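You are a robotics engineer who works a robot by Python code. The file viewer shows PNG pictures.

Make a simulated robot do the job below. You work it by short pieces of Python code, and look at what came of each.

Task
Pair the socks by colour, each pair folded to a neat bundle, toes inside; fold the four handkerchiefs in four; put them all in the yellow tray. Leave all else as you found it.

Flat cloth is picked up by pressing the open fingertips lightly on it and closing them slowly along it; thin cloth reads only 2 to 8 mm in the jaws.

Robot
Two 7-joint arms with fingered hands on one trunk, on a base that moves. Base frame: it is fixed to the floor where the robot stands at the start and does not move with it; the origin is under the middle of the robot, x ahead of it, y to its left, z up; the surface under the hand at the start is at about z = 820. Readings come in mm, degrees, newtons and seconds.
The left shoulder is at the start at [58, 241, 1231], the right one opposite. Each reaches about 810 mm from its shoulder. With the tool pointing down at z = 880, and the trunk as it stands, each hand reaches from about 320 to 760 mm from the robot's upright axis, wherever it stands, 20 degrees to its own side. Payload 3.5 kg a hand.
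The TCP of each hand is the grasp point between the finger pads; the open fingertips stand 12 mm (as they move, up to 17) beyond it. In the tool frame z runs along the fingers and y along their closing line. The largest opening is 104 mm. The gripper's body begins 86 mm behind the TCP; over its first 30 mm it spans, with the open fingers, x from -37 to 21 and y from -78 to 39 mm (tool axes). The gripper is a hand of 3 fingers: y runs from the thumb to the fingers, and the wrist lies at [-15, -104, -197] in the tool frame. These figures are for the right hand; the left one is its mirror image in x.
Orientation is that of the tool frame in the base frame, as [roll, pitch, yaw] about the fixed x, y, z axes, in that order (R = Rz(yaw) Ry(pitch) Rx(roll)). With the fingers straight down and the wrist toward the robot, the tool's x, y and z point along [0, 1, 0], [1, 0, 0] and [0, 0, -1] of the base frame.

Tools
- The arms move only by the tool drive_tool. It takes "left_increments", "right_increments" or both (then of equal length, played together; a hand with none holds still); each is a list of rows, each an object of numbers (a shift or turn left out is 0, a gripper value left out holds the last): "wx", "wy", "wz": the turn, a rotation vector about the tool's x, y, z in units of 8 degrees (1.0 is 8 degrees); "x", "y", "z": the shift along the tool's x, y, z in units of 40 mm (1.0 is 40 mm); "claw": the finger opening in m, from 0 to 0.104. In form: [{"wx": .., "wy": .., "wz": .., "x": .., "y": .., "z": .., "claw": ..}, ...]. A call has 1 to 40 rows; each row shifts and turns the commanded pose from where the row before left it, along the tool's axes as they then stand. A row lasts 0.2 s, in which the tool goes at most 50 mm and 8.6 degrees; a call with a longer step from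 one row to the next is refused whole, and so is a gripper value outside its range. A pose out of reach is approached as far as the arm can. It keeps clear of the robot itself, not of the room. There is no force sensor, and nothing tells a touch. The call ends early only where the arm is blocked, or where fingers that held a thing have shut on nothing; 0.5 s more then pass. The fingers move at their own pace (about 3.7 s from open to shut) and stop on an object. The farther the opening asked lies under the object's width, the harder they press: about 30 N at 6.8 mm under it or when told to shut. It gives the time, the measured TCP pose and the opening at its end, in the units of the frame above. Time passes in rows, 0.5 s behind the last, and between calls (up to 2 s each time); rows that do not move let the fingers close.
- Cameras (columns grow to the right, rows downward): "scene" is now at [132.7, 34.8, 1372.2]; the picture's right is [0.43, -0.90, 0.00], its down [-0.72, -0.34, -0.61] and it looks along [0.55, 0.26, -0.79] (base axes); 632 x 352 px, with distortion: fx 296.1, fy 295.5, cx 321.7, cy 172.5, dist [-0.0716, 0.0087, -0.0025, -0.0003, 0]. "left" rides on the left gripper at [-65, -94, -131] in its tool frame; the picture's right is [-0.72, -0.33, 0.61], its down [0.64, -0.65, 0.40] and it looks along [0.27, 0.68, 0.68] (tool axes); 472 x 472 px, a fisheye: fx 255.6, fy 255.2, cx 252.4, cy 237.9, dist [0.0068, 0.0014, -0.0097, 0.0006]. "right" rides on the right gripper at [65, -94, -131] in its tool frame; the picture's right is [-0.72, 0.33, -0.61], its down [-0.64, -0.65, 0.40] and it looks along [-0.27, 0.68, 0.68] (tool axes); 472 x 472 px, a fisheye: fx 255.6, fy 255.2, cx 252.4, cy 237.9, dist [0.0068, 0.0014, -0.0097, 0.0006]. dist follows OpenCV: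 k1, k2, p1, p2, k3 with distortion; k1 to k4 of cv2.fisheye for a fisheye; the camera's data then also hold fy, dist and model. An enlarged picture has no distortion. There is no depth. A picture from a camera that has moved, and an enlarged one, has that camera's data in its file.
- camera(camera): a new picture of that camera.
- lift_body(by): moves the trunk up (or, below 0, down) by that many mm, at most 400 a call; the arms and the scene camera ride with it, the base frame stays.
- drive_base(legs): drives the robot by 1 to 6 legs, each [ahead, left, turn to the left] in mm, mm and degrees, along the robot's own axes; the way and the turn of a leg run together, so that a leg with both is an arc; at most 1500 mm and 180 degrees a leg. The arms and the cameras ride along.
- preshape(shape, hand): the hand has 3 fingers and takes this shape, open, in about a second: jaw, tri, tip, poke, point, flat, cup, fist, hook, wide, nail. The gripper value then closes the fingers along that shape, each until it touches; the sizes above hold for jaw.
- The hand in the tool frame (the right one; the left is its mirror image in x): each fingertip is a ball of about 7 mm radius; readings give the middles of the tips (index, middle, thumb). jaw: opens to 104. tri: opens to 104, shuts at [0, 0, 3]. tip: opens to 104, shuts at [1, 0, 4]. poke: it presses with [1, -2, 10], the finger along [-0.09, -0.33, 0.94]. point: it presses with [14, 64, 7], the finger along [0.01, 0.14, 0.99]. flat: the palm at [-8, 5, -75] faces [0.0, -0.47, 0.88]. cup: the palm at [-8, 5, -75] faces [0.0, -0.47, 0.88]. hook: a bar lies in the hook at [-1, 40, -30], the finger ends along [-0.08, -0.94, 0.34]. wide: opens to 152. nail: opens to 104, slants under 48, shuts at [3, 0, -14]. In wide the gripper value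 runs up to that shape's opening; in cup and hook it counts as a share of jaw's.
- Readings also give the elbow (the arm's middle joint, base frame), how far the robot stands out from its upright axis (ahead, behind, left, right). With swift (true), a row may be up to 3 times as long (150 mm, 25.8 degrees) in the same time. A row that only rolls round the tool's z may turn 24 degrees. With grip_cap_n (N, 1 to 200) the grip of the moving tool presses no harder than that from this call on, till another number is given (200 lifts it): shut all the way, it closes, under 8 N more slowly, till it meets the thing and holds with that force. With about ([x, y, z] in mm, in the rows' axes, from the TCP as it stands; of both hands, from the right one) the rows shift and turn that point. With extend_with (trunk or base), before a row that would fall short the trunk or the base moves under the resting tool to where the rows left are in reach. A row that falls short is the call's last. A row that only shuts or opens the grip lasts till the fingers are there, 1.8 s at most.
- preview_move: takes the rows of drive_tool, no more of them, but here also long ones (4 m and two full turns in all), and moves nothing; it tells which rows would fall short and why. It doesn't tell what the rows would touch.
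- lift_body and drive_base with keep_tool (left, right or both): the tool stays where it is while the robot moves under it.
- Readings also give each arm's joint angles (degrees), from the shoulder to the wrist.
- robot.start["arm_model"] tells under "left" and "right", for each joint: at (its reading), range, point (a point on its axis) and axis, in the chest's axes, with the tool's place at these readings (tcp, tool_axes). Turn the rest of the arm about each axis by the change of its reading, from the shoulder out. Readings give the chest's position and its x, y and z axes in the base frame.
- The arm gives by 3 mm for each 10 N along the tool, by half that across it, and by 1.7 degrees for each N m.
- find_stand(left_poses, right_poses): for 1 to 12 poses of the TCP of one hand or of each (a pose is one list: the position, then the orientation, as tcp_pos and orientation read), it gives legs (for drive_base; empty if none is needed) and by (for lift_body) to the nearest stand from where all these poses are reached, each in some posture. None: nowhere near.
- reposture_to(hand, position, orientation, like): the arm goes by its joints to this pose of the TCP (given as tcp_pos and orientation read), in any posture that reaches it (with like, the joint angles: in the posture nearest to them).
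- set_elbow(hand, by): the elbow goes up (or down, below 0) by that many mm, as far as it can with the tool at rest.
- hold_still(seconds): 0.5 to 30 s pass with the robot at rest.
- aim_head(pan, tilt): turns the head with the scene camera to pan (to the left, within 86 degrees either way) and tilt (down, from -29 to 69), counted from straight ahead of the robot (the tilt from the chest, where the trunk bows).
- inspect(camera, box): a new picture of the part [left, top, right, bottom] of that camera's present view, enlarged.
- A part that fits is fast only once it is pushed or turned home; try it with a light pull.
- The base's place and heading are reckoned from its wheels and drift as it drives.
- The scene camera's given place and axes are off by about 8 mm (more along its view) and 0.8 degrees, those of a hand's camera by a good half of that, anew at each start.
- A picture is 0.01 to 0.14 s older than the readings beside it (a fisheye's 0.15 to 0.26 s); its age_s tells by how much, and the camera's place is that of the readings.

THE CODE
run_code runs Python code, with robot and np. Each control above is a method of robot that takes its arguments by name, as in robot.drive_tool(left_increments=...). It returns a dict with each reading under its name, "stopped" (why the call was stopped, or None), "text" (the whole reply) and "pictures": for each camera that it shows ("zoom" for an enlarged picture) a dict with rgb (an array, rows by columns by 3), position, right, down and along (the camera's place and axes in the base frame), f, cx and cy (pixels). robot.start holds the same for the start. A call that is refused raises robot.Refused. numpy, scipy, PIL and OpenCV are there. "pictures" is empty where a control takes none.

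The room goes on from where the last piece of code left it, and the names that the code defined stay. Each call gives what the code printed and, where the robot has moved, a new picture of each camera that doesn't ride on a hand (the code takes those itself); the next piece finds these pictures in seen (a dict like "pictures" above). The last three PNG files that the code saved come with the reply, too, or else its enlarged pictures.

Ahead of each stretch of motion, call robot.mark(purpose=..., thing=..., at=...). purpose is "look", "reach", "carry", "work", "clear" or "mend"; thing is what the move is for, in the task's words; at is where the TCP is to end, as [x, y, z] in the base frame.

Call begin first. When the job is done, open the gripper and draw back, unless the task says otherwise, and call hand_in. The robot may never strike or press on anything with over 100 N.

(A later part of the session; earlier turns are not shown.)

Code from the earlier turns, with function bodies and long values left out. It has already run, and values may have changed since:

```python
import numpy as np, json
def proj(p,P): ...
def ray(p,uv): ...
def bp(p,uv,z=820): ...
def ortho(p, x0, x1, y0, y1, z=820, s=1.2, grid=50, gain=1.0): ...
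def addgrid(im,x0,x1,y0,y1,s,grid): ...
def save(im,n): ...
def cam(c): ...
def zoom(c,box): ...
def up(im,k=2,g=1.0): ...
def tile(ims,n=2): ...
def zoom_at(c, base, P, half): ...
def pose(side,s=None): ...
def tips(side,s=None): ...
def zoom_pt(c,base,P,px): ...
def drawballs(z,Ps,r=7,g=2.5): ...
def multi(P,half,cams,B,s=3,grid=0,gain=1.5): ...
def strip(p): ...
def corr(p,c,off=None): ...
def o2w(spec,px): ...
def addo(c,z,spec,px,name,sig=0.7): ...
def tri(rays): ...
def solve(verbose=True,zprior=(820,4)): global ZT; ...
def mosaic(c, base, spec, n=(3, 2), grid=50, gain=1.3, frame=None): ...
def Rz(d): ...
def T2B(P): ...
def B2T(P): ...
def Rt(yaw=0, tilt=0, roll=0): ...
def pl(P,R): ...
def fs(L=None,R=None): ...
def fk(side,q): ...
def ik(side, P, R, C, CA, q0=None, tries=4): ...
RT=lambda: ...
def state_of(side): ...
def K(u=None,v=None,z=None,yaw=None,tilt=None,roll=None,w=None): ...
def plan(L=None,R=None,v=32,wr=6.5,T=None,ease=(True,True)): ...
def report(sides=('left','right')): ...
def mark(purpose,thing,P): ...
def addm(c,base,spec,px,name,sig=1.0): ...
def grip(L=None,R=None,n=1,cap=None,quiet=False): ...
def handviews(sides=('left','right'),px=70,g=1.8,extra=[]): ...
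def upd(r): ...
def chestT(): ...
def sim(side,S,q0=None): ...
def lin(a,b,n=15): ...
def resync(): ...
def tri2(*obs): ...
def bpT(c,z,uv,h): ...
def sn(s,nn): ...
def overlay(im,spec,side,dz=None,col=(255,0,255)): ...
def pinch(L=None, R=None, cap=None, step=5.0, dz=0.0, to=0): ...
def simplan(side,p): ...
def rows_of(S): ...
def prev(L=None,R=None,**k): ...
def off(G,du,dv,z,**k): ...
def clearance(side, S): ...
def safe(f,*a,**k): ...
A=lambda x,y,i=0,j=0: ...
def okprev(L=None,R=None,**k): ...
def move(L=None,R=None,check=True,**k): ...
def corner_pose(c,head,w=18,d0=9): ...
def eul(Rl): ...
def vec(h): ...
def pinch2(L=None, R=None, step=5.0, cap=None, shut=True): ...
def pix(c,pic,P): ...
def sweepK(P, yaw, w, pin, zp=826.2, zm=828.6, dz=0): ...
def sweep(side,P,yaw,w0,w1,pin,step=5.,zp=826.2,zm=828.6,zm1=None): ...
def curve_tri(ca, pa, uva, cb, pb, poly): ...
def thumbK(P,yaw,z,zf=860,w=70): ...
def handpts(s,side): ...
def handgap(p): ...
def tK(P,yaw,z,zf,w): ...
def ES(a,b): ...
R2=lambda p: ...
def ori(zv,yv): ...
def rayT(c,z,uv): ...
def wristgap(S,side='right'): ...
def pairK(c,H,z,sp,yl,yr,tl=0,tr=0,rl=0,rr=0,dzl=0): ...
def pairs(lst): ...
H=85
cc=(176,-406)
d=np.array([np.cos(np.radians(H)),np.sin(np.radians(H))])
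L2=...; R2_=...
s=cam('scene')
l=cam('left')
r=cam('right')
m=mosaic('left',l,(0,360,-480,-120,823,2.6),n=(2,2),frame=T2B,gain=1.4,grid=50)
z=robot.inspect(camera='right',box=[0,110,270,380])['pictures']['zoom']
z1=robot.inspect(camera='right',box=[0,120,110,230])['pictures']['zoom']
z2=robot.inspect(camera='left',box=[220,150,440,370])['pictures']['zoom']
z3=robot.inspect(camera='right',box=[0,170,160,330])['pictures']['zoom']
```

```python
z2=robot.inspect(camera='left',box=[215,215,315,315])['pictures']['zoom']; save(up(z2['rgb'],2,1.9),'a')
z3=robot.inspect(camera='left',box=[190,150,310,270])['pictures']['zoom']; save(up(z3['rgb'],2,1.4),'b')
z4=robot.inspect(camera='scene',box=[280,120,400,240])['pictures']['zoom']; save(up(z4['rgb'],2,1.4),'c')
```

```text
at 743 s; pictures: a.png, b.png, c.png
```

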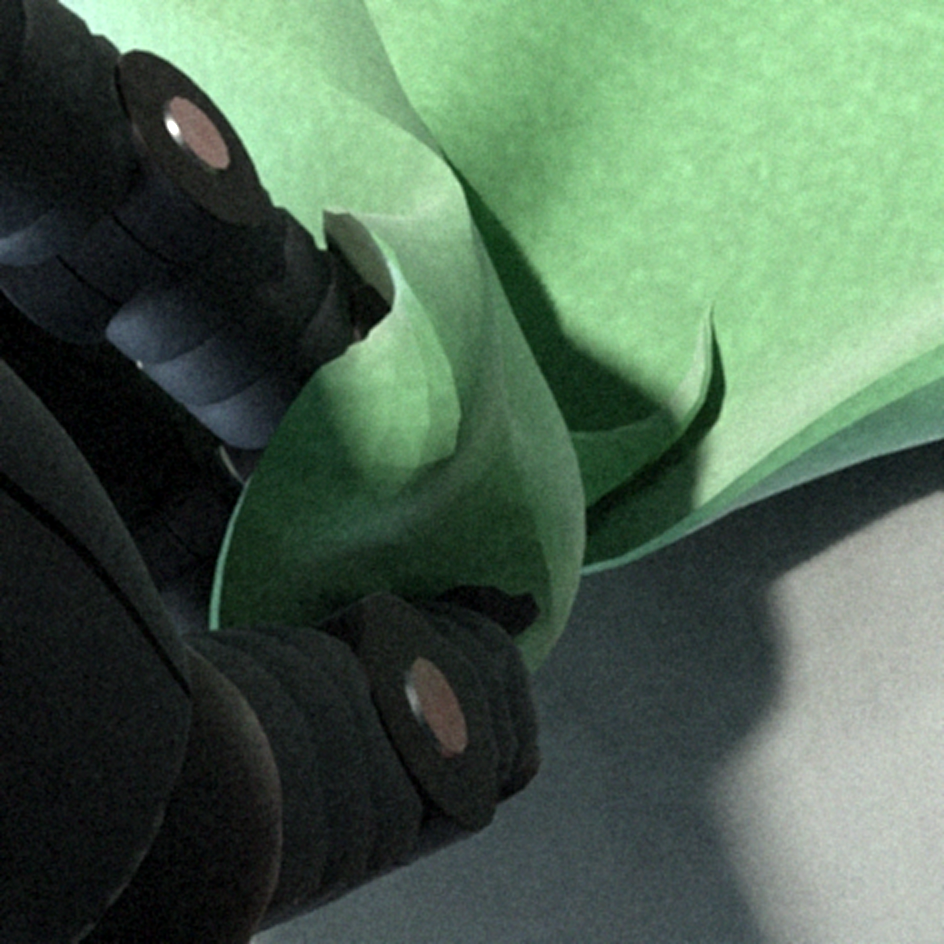

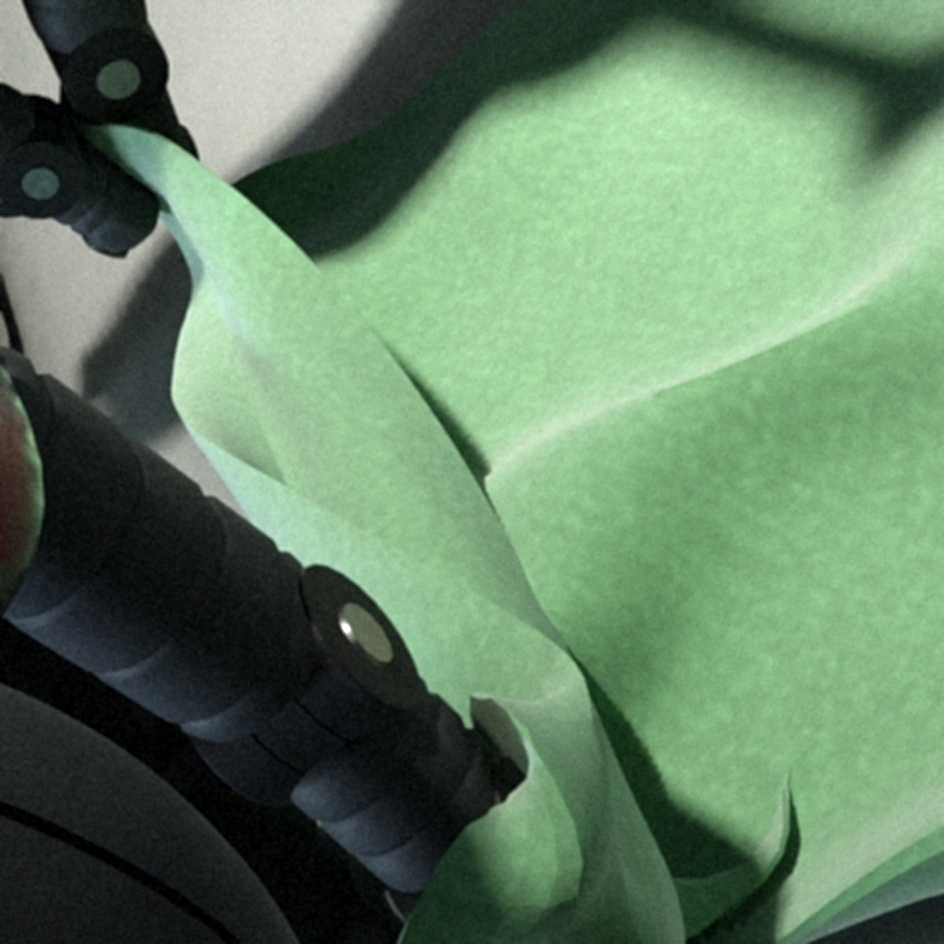

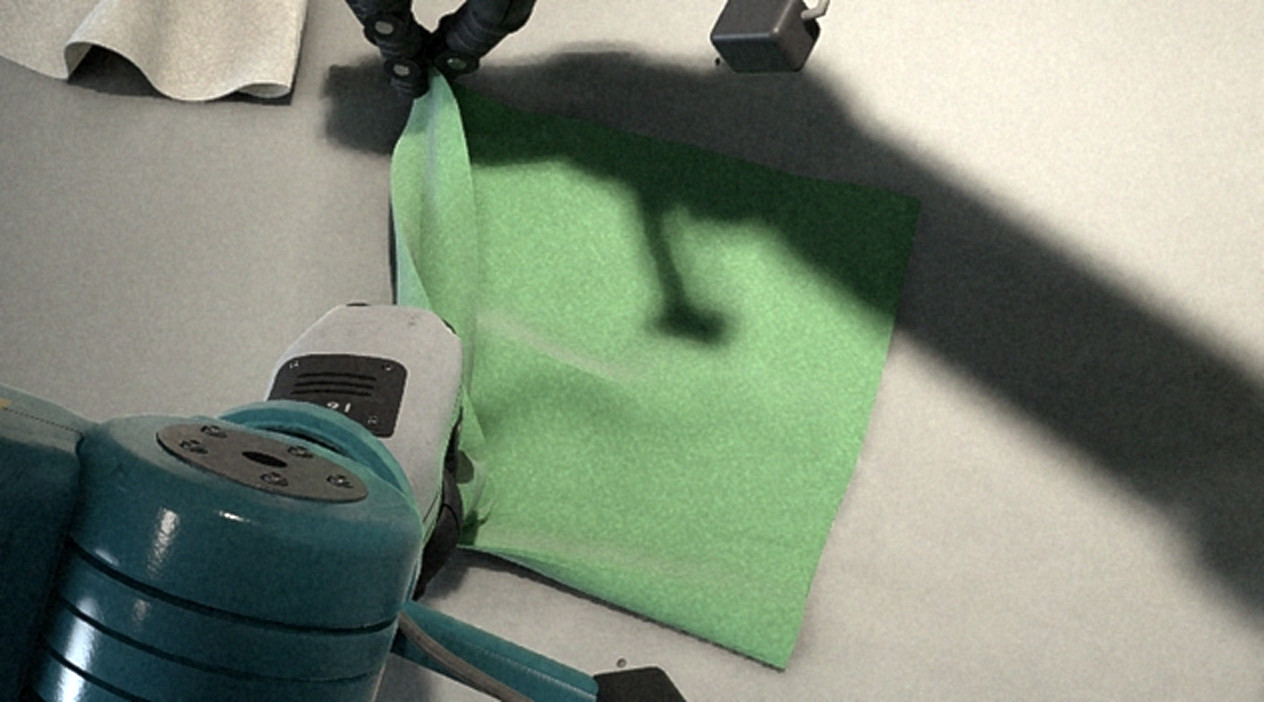

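```python
mark('clear','green handkerchief',[90,-235,915])
move(L=[K(95,-190,850,w=34)],v=40)
Lk=[K(92,-192,885,-12,0,-6,w=34),K(92,-250,915,-25,0,-12,w=20)]
print(handgap(plan(L=Lk,R=[K()])).min())
move(L=Lk,v=100)
s=cam('scene'); l=cam('left'); r=cam('right')
save(up(s['rgb'],2),'a'); save(up(l['rgb'],2,1.2),'b'); save(up(r['rgb'],2,1.2),'c')
```

```text
t 744.2 rows 2
left cmd [  95. -190.  850.   -7.    0.    0.   34.] meas [  93.3 -190.   849.5   -6.9   -0.2   -0.1   30.8] tipz [844.9 845.4 846.5] elbow [  59.  102. 1114.]
Traceback (most recent call last):
  File "code296", line 4, in <module>
    print(handgap(plan(L=Lk,R=[K()])).min())
                  ~~~~^^^^^^^^^^^^^^
  File "code13", line 25, in plan
    ang=np.degrees(Rot.from_matrix(Rt(*a[i,3:6]).T@Rt(*a[i+1,3:6])).magnitude())
                                                       ~^^^^^^^^^
IndexError: index 2 is out of bounds for axis 0 with size 2
at 744 s; pictures: scene
```

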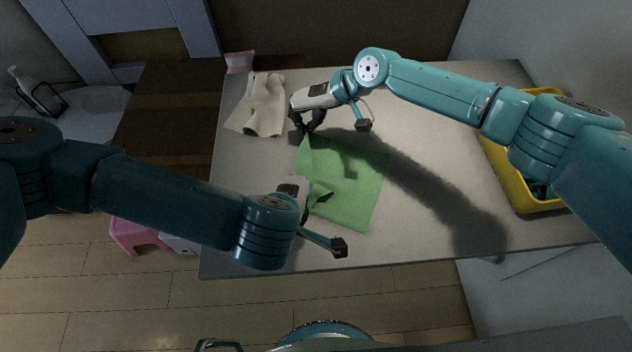

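```python
Lk=[K(88,-186,885,-12,0,-6,w=34),K(85,-190,925,-25,0,-12,w=30)]
print(handgap(plan(L=Lk,R=[K(),K()])).min())
move(L=Lk,v=100)
s=cam('scene'); l=cam('left'); r=cam('right')
z2=robot.inspect(camera='left',box=[200,130,440,370])['pictures']['zoom']; save(up(z2['rgb'],2,1.4),'b')
z4=robot.inspect(camera='scene',box=[270,120,400,240])['pictures']['zoom']; save(up(z4['rgb'],2,1.4),'a')
z=robot.inspect(camera='right',box=[0,110,270,380])['pictures']['zoom']; save(up(z['rgb'],2,1.4),'c')
```

```text
74.0
t 746.2 rows 5
left cmd [  85. -190.  925.  -25.    0.  -12.   30.] meas [  85.2 -189.9  925.3  -25.2    0.2  -11.8   30. ] tipz [922.3 919.8 922.1] elbow [  46.  177. 1172.]
at 746 s; pictures: scene, b.png, a.png, c.png
```

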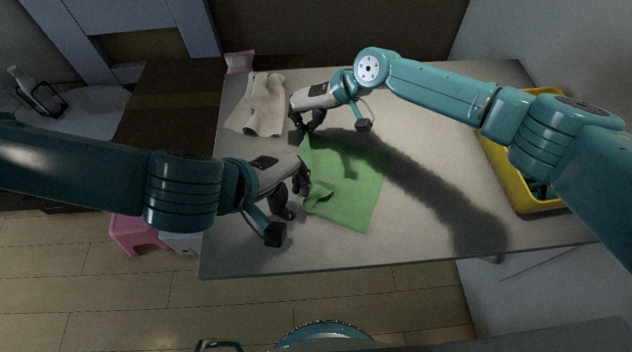

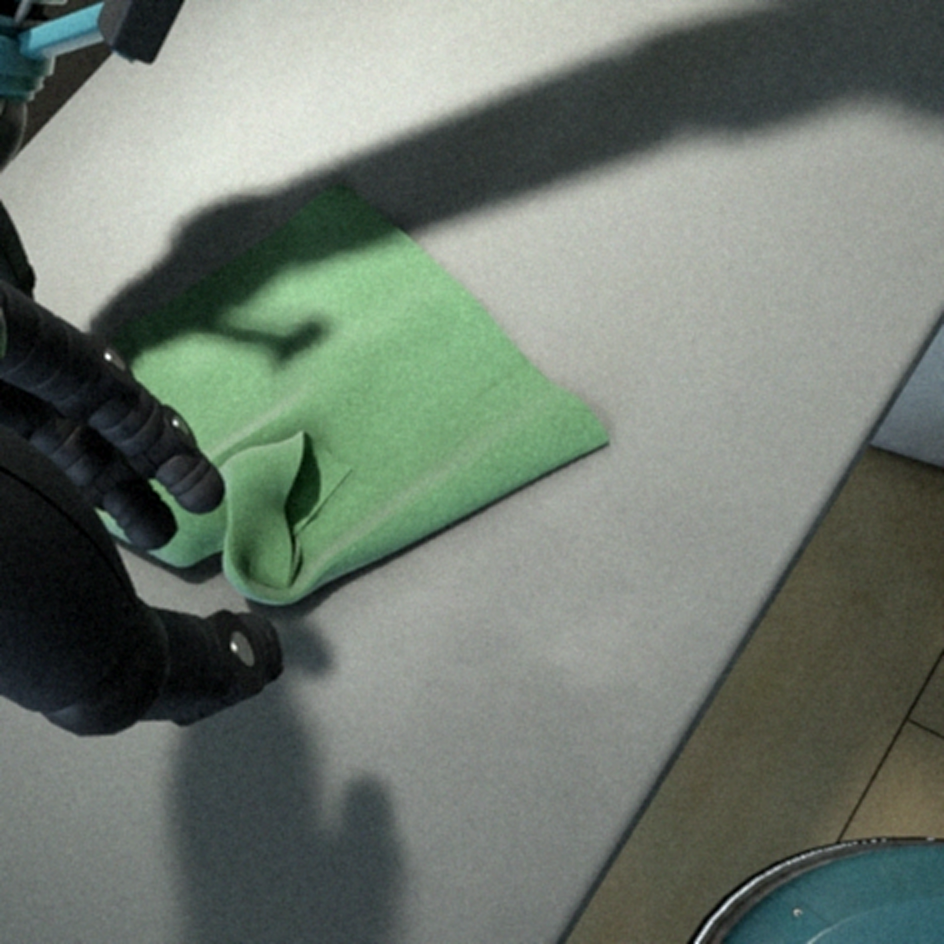

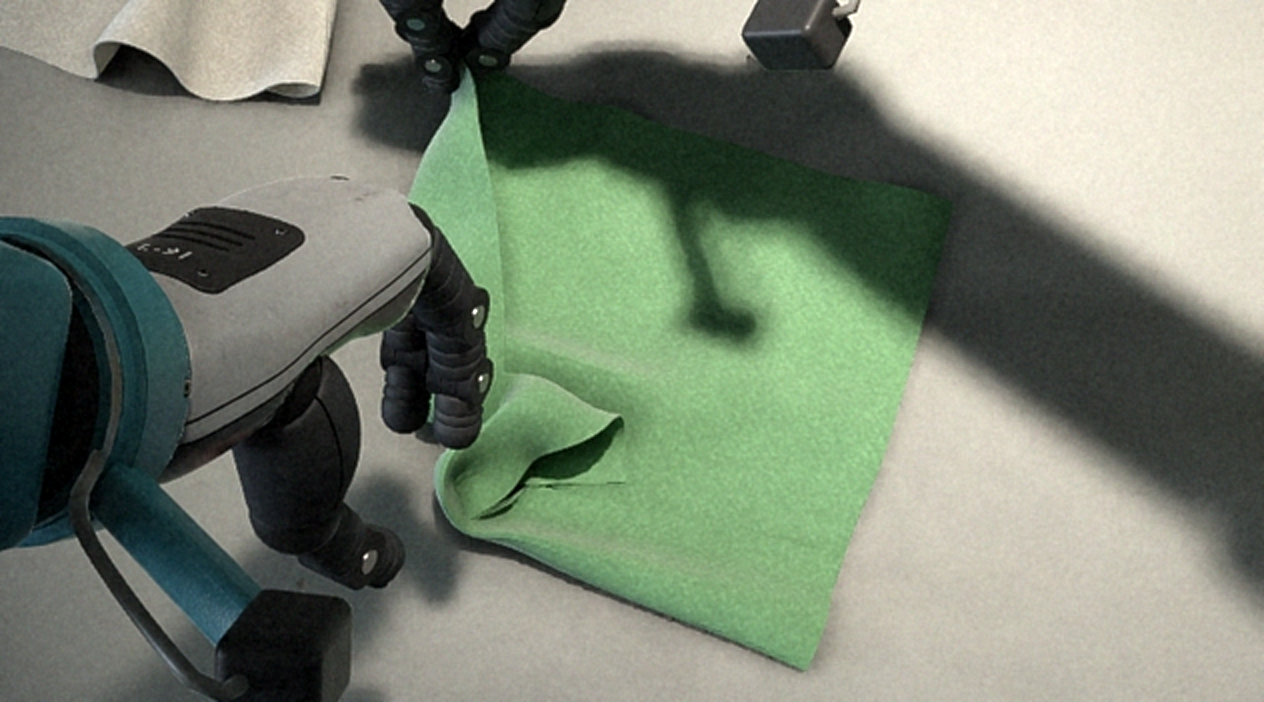

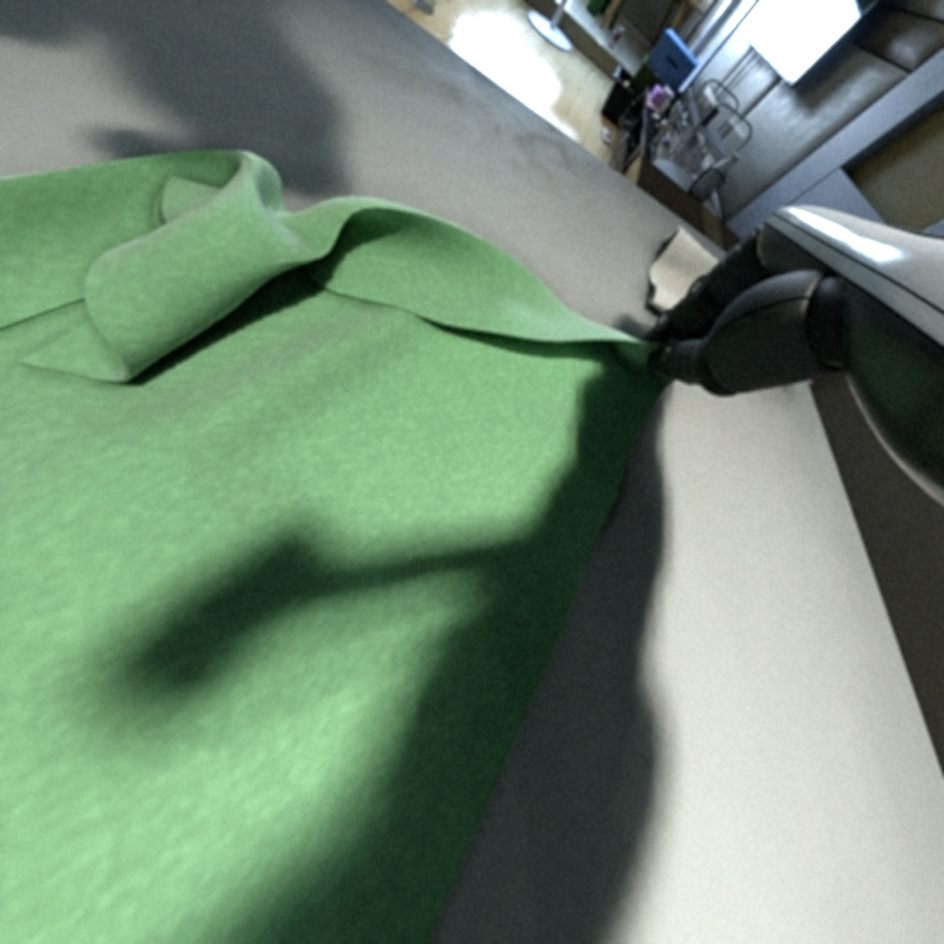

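```python
za=zoom_at('scene',s,T2B([135,-235,830]),22); zb=zoom_at('left',l,T2B([135,-235,830]),48); zc=zoom_at('right',r,T2B([140,-235,830]),55)
save(up(za['rgb'],2,1.5),'a'); save(up(zb['rgb'],2,1.4),'b'); save(up(zc['rgb'],2,1.5),'c')
```

```text
at 746 s; pictures: a.png, b.png, c.png
```

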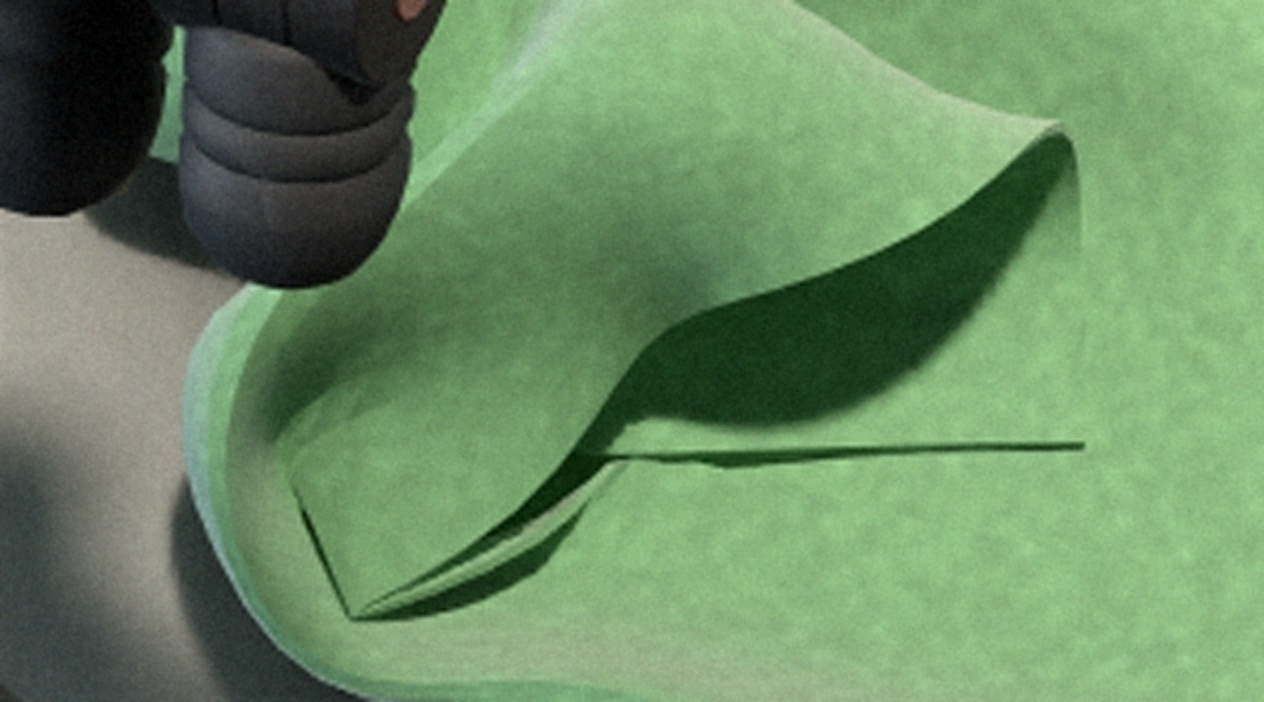

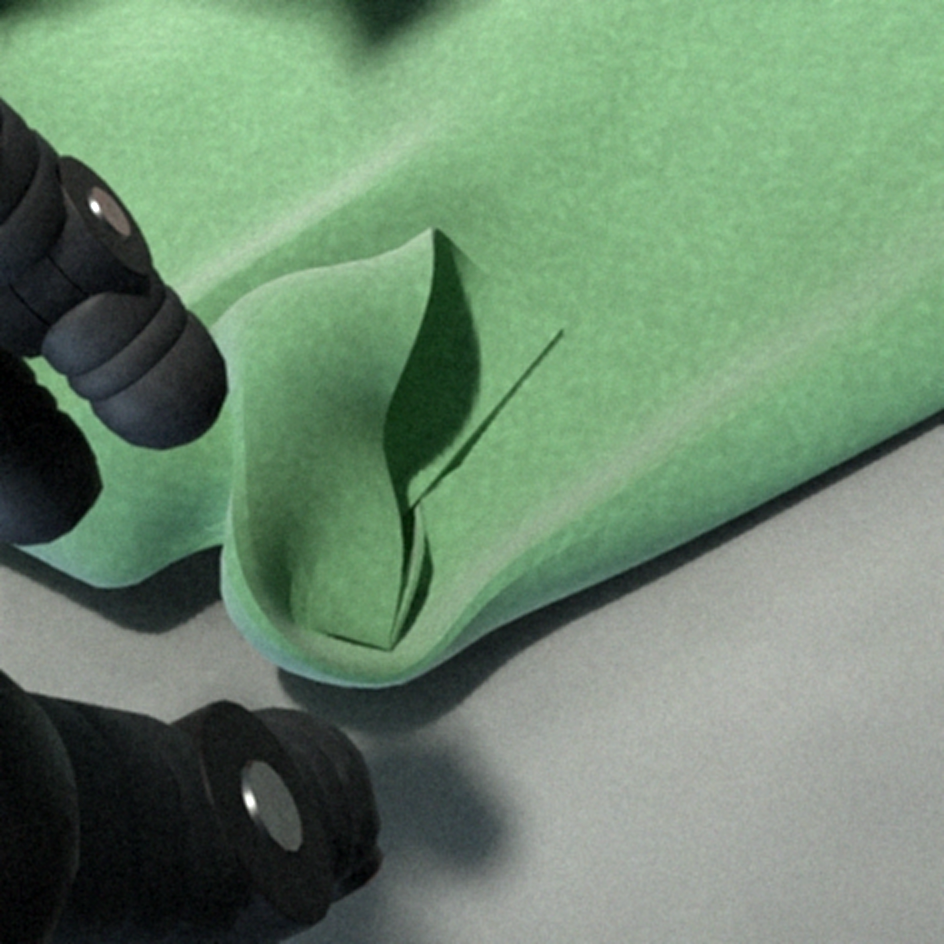

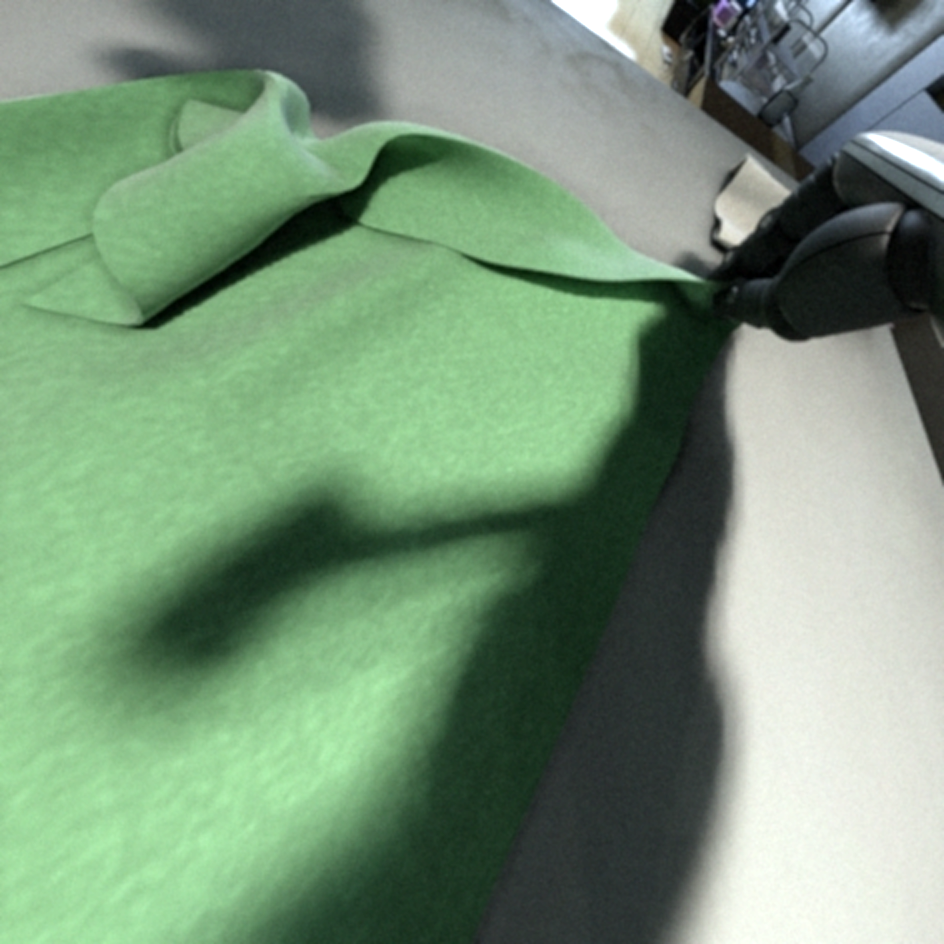

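```python
print(tK((200,-300),0,826,826,95)); print(tK((200,-300),0,828,840,24)); print(tK((200,-300),90,828,840,24))
print(sweepK((200,-300),0,20,1),sweepK((200,-300),0,90,1),sweepK((200,-300),0,90,-1))
import dis
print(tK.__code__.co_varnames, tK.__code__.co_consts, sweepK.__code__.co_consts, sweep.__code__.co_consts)
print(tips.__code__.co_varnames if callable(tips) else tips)
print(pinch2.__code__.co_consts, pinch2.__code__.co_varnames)
P={}
P['C4']=tri2(('scene',za,(1085/2,445/2)),('left',zb,(563/2,330/2)),('right',zc,(22/2,304/2)))
P['bend']=tri2(('scene',za,(1060/2,122/2)),('left',zb,(434/2,229/2)))
P['pleat']=tri2(('scene',za,(350/2,615/2)),('left',zb,(390/2,650/2)))
P['arch']=tri2(('scene',za,(660/2,340/2)),('left',zb,(385/2,430/2)))
for k,v in P.items(): print(k,v)
```

```text
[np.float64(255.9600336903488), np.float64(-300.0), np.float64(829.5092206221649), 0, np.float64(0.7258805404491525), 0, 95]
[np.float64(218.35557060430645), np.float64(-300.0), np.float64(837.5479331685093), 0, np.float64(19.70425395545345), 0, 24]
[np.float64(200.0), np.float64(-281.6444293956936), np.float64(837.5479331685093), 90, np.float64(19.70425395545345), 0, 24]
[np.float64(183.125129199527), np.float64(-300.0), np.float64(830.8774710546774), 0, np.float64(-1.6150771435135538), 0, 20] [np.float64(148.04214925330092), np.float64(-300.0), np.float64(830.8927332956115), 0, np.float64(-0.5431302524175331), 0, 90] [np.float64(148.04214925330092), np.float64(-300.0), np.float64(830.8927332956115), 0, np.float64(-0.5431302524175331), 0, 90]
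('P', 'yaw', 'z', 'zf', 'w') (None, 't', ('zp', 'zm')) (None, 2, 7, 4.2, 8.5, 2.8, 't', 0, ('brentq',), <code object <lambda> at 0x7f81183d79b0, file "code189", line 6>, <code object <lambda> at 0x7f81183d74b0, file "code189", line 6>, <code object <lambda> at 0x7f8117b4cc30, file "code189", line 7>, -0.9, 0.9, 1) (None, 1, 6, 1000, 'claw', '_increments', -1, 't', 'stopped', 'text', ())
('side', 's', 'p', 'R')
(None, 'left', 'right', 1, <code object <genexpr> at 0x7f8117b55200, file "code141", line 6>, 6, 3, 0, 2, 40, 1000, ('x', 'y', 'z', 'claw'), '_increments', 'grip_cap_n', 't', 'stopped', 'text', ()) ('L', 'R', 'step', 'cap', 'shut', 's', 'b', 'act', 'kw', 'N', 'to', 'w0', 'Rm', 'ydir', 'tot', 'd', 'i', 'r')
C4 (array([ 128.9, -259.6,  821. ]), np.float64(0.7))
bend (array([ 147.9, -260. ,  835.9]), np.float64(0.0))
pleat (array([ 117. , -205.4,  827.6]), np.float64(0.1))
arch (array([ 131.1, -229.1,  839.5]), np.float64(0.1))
at 746 s; pictures: none, as the robot has not moved
```

```python
mark('clear','green handkerchief',[303,-199,833])
move(R=[K(301,-201,840,70,17,0),K(304,-197,833,68,20,0)],v=50)
pinch2(R=(-1,26),shut=False) if False else pinch2(R=(-1,26))
report()
mark('reach','green handkerchief',[246,-305,850])
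Rk=[K(300,-203,858,68,16,0,w=34),K(246,-305,858,66,2,0,w=70)]
prev(R=Rk)
move(R=Rk,v=80)
s=cam('scene'); l=cam('left'); r=cam('right')
save(mosaic('scene',s,(0,380,-480,-100,823,2.45),n=(2,2),frame=T2B,gain=1.4,grid=50),'a'); save(up(l['rgb'],2,1.2),'b'); save(up(r['rgb'],2,1.2),'c')
```

```text
t 747.5 rows 4
right cmd [ 304. -197.  833.   68.   20.    0.    0.] meas [ 305.5 -197.   835.    68.1   19.9    0.1    0. ] tipz [831.7 832.9 830.1] elbow [  33. -504. 1060.]
t 749.2
right cmd [ 308.9 -184.9  833.    68.    20.     0.    26. ] meas [ 311.5 -182.8  839.1   68.    20.2    0.    31.2] tipz [842.3 842.2 828.7] elbow [  37. -489. 1062.]
left cmd [  85. -190.  925.  -25.    0.  -12.   30.] meas [  84.5 -189.9  925.3  -25.1    0.2  -11.8   30. ] tipz [922.3 919.8 922.1] elbow [  47.  177. 1172.]
right cmd [ 308.9 -184.9  833.    68.    20.     0.    26. ] meas [ 311.5 -182.8  839.1   68.    20.2    0.    31.2] tipz [842.3 842.2 828.7] elbow [  37. -489. 1062.]
7 rows ['every row is in reach']
right max err 0.5 elbow v min -606.0 end [  23. -606. 1117.] q [ 70.  36. -84.  86.  84. -41. -23.]
t 750.8 rows 5
right cmd [ 246. -305.  858.   66.    2.    0.   70.] meas [ 247.2 -305.6  858.    65.8    1.9    0.    69.6] tipz [854.9 855.  854.3] elbow [  24. -606. 1117.]
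at 751 s; pictures: scene, a.png, b.png, c.png
```

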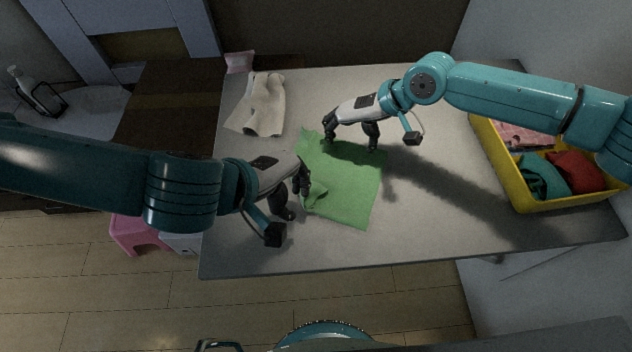

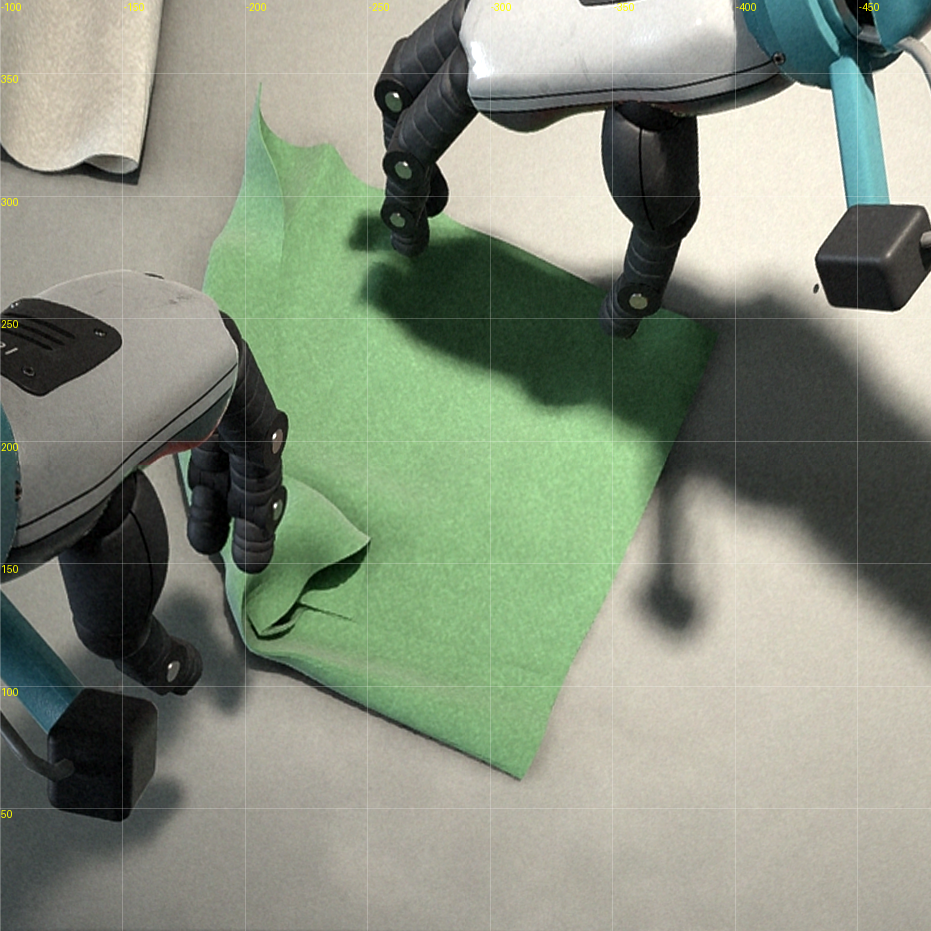

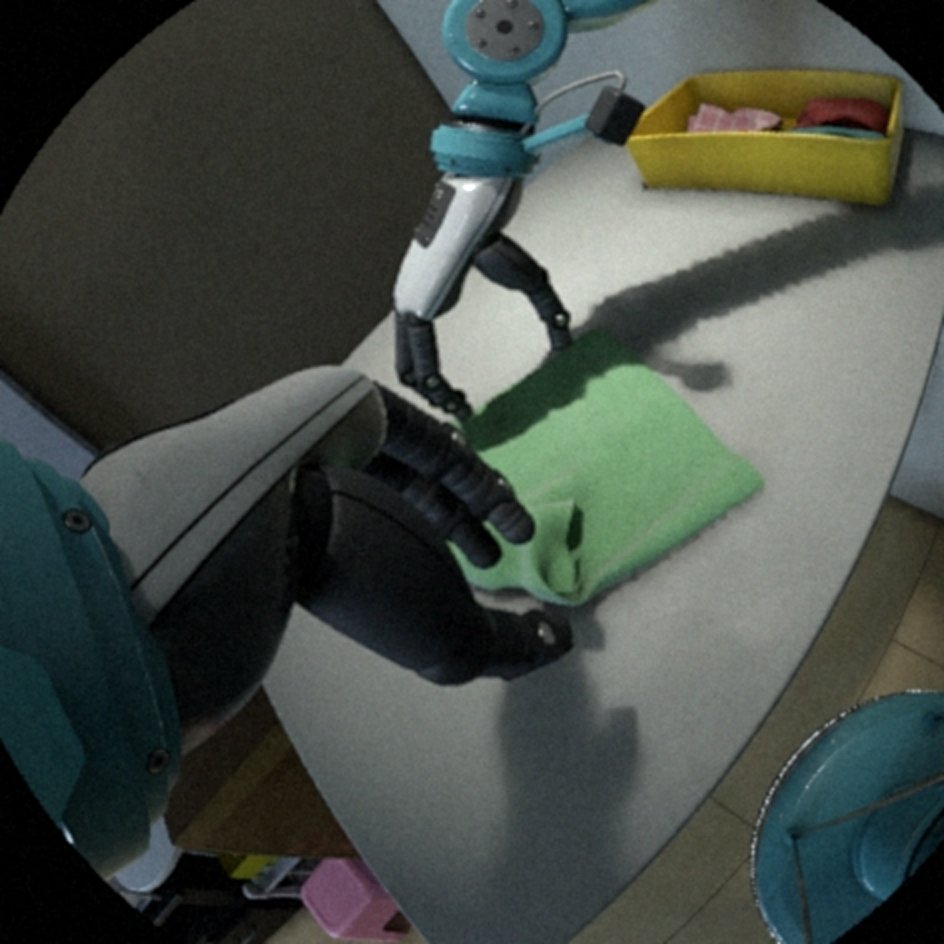

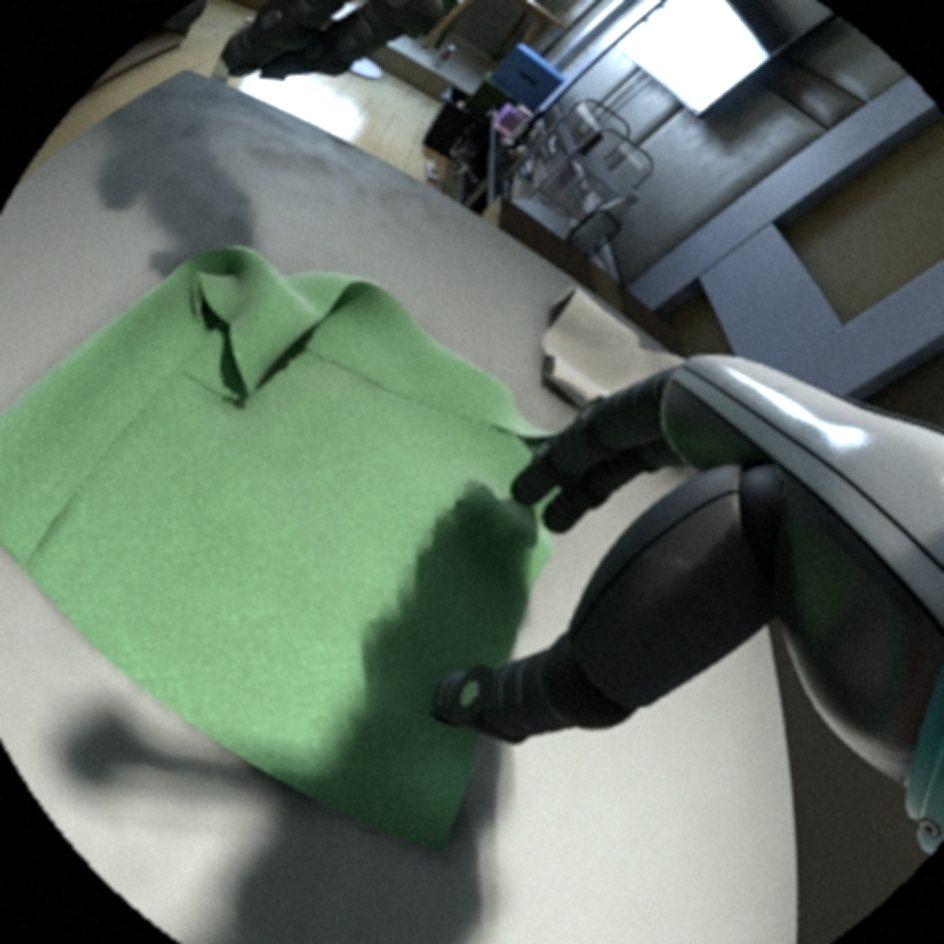

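```python
mark('work','green handkerchief',[284,-346,830])
Rk=[K(246,-305,836,66,0.7,0),K(246,-305,829.8,66,0.7,0)]
R3=[K(284,-346,829.8,82,0.7,0)]
prev(R=Rk+R3); print(wristgap(plan(R=Rk+R3)['right'][1]).min())
move(R=Rk,v=50)
move(R=R3,v=50,wr=15)
report()
s=cam('scene'); l=cam('left'); r=cam('right')
save(mosaic('scene',s,(0,380,-480,-100,823,2.45),n=(2,2),frame=T2B,gain=1.4,grid=50),'a'); save(up(l['rgb'],2,1.2),'b'); save(mosaic('right',r,(0,380,-480,-100,823,2.45),n=(2,2),frame=T2B,gain=1.4,grid=50),'c')
```

```text
6 rows ['every row is in reach']
right max err 0.4 elbow v min -606.0 end [  40. -565. 1105.] q [ 68.  27. -79.  57. 106. -56. -67.]
111.0
t 751.6 rows 3
right cmd [ 246.  -305.   829.8   66.     0.7    0.    70. ] meas [ 247.5 -304.7  832.3   65.8    0.7    0.1   69.6] tipz [828.3 828.4 829.5] elbow [  25. -595. 1106.]
t 752.6 rows 3
right cmd [ 284.  -346.   829.8   82.     0.7    0.    70. ] meas [ 285.  -345.5  832.3   81.9    0.7    0.1   69.6] tipz [828.3 828.4 829.5] elbow [  40. -564. 1103.]
left cmd [  85. -190.  925.  -25.    0.  -12.   30.] meas [  84.7 -189.8  925.2  -25.1    0.2  -11.8   30. ] tipz [922.2 919.7 922. ] elbow [  47.  177. 1172.]
right cmd [ 284.  -346.   829.8   82.     0.7    0.    70. ] meas [ 285.  -345.5  832.3   81.9    0.7    0.1   69.6] tipz [828.3 828.4 829.5] elbow [  40. -564. 1103.]
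at 753 s; pictures: scene, a.png, b.png, c.png
```

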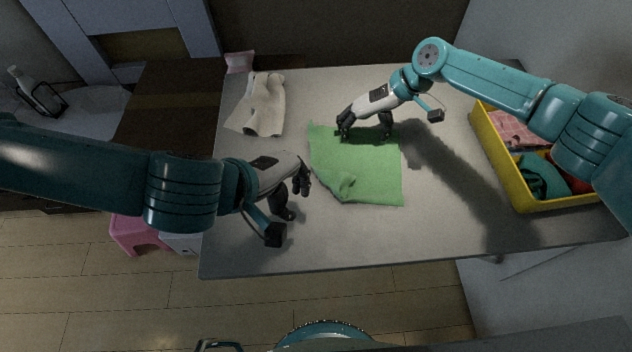

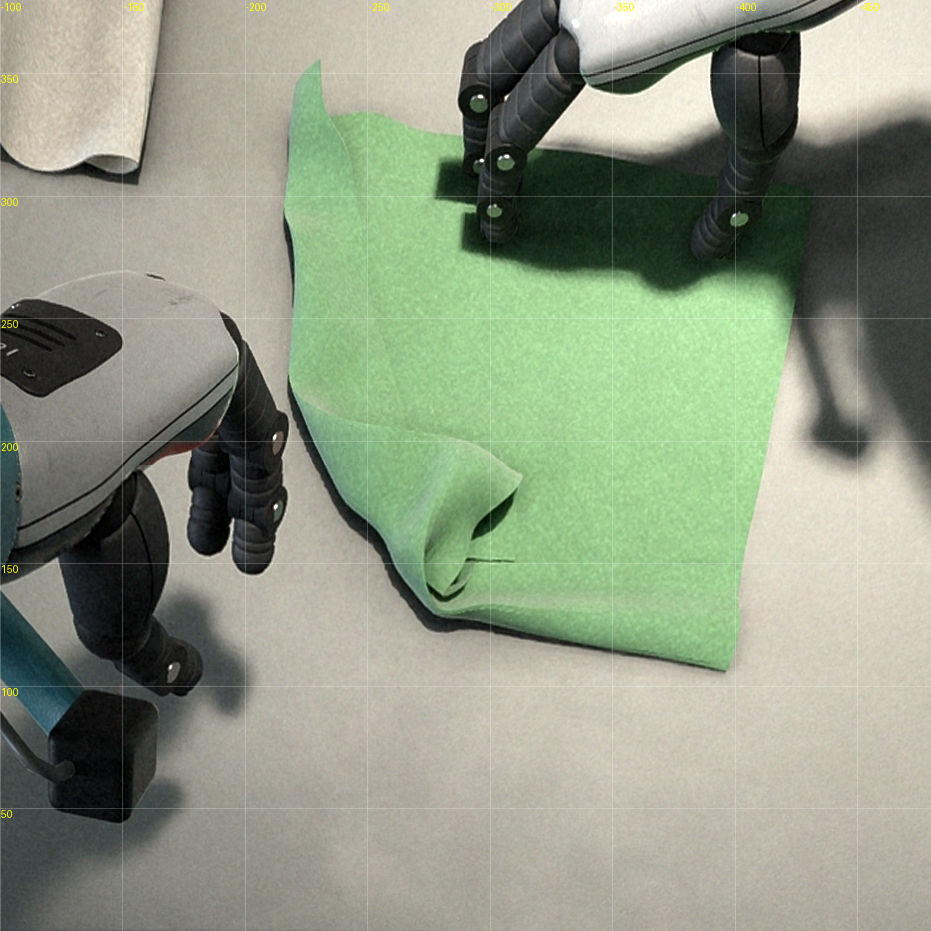

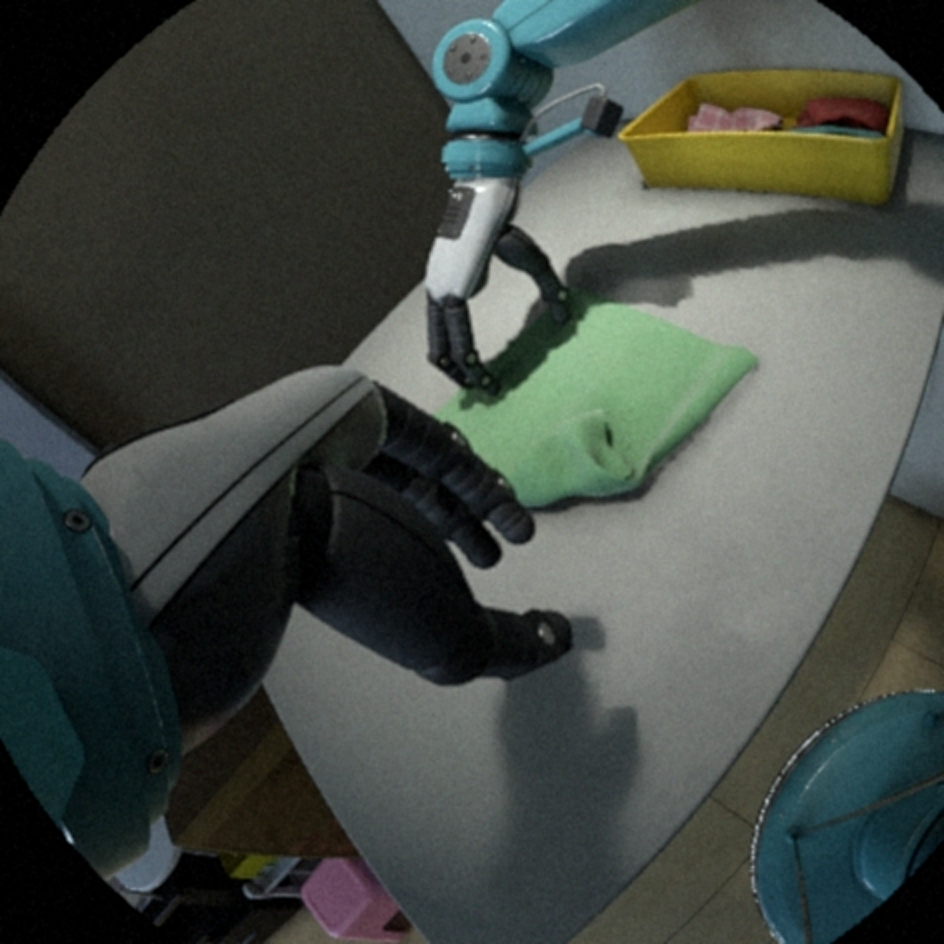

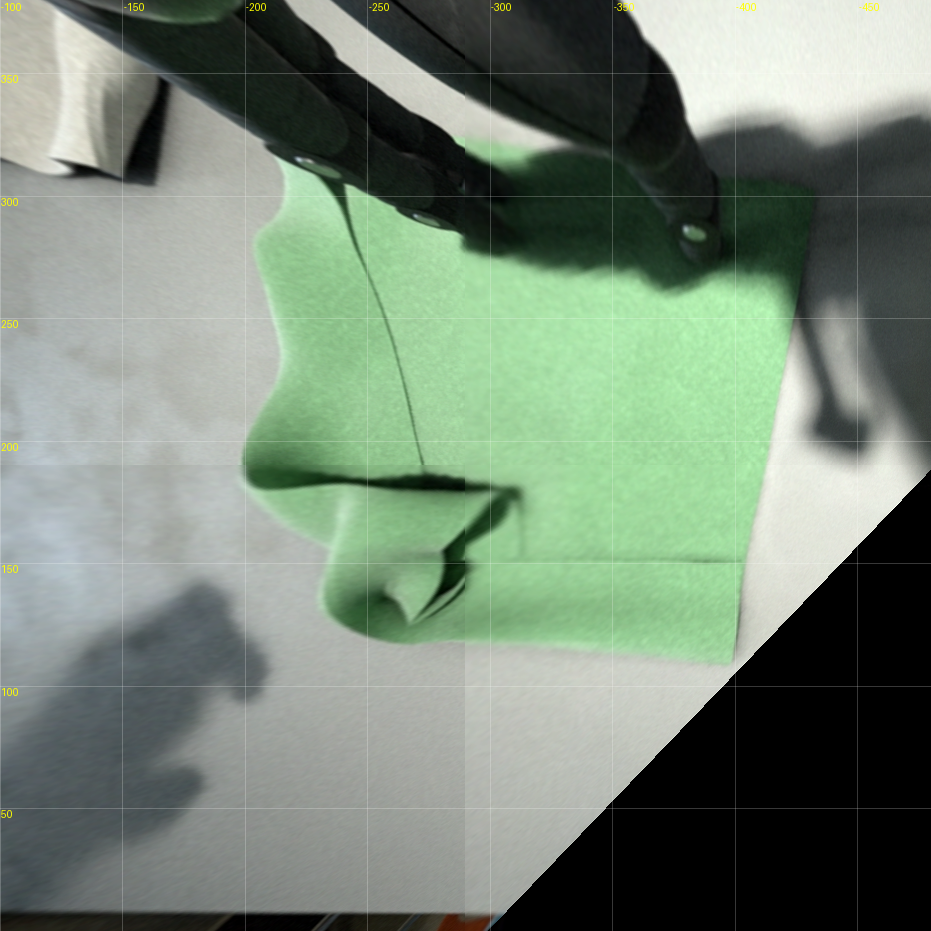

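```python
def fK(P,yaw,tilt,roll,w,zf,side='left'):
    Rm=Rt(yaw,tilt,roll)
    off=np.array([2.5 if side=='left' else -2.5,w/2+7,4.2])
    t=np.array([P[0],P[1],zf])-Rm@off
    return K(t[0],t[1],t[2],yaw,tilt,roll,w)
print(Rt(0,0,0).round(2), Rt(0,-20,0).round(2))
Lk=[fK((150,-300),-15,-14,-4,46,885),fK((178,-348),-8,-22,0,50,845),fK((176,-348),-8,-22,0,50,827.6)]
Ls=[fK((48,-332),-8,-22,0,50,827.6)]
prev(L=Lk+Ls)
print(handgap(plan(L=Lk+Ls,R=[K()]*4)))
```

```text
[[ 0.  1.  0.]
 [ 1.  0.  0.]
 [ 0.  0. -1.]] [[ 0.    0.94 -0.34]
 [ 1.    0.    0.  ]
 [ 0.   -0.34 -0.94]]
12 rows ['every row is in reach']
[157. 142. 118.  91.  66.  45.  17.  19.  31.  47.  71.  96. 112.]
at 753 s; pictures: scene
```

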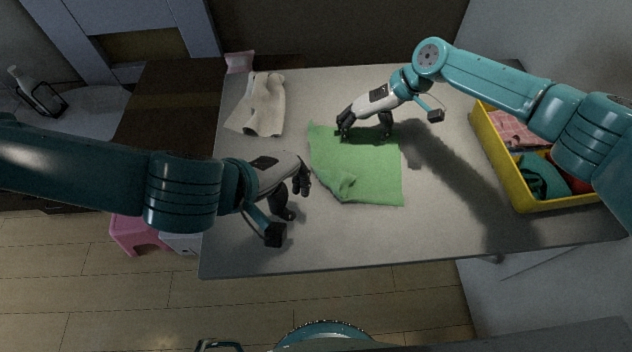

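```python
Lk=[fK((150,-300),-20,-12,-4,46,882),fK((171,-346),-16,-18,0,50,845),fK((169,-346),-16,-18,0,50,827.8)]
Ls=[fK((48,-330),-16,-22,0,50,827.8)]
print(handgap(plan(L=Lk+Ls,R=[K()]*4)))
mark('reach','green handkerchief',[140,-338,842])
move(L=Lk,v=110); report()
mark('work','green handkerchief',[20,-322,844])
move(L=Ls,v=55); report()
s=cam('scene'); l=cam('left'); r=cam('right')
save(mosaic('scene',s,(0,380,-480,-100,823,2.45),n=(2,2),frame=T2B,gain=1.4,grid=50),'a'); save(up(l['rgb'],2,1.2),'b'); save(up(r['rgb'],2,1.2),'c')
```

```text
[157. 143. 120.  94.  70.  52.  30.  30.  37.  51.  74.  98. 112.]
t 755.1 rows 7
left cmd [ 140.3 -340.4  841.7  -16.   -18.     0.    50. ] meas [ 140.2 -339.9  841.8  -16.2  -17.9    0.2   48.8] tipz [828.5 828.2 849.4] elbow [  60.  -45. 1117.]
left cmd [ 140.3 -340.4  841.7  -16.   -18.     0.    50. ] meas [ 140.2 -339.9  841.8  -16.2  -17.9    0.2   48.8] tipz [828.5 828.2 849.4] elbow [  60.  -45. 1117.]
right cmd [ 284.  -346.   829.8   82.     0.7    0.    70. ] meas [ 285.1 -345.6  832.2   81.8    0.6   -0.    70. ] tipz [828.1 828.2 829.5] elbow [  40. -564. 1104.]
t 756.4 rows 4
left cmd [  20.3 -324.7  843.7  -16.   -22.     0.    50. ] meas [  20.  -323.9  842.8  -15.7  -21.7    0.1   49.4] tipz [827.7 827.2 852.5] elbow [  33.  -25. 1059.]
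left cmd [  20.3 -324.7  843.7  -16.   -22.     0.    50. ] meas [  20.  -323.9  842.8  -15.7  -21.7    0.1   49.4] tipz [827.7 827.2 852.5] elbow [  33.  -25. 1059.]
right cmd [ 284.  -346.   829.8   82.     0.7    0.    70. ] meas [ 285.  -346.   831.8   81.9    0.7    0.    67. ] tipz [827.8 827.9 829.3] elbow [  40. -564. 1103.]
at 756 s; pictures: scene, a.png, b.png, c.png
```

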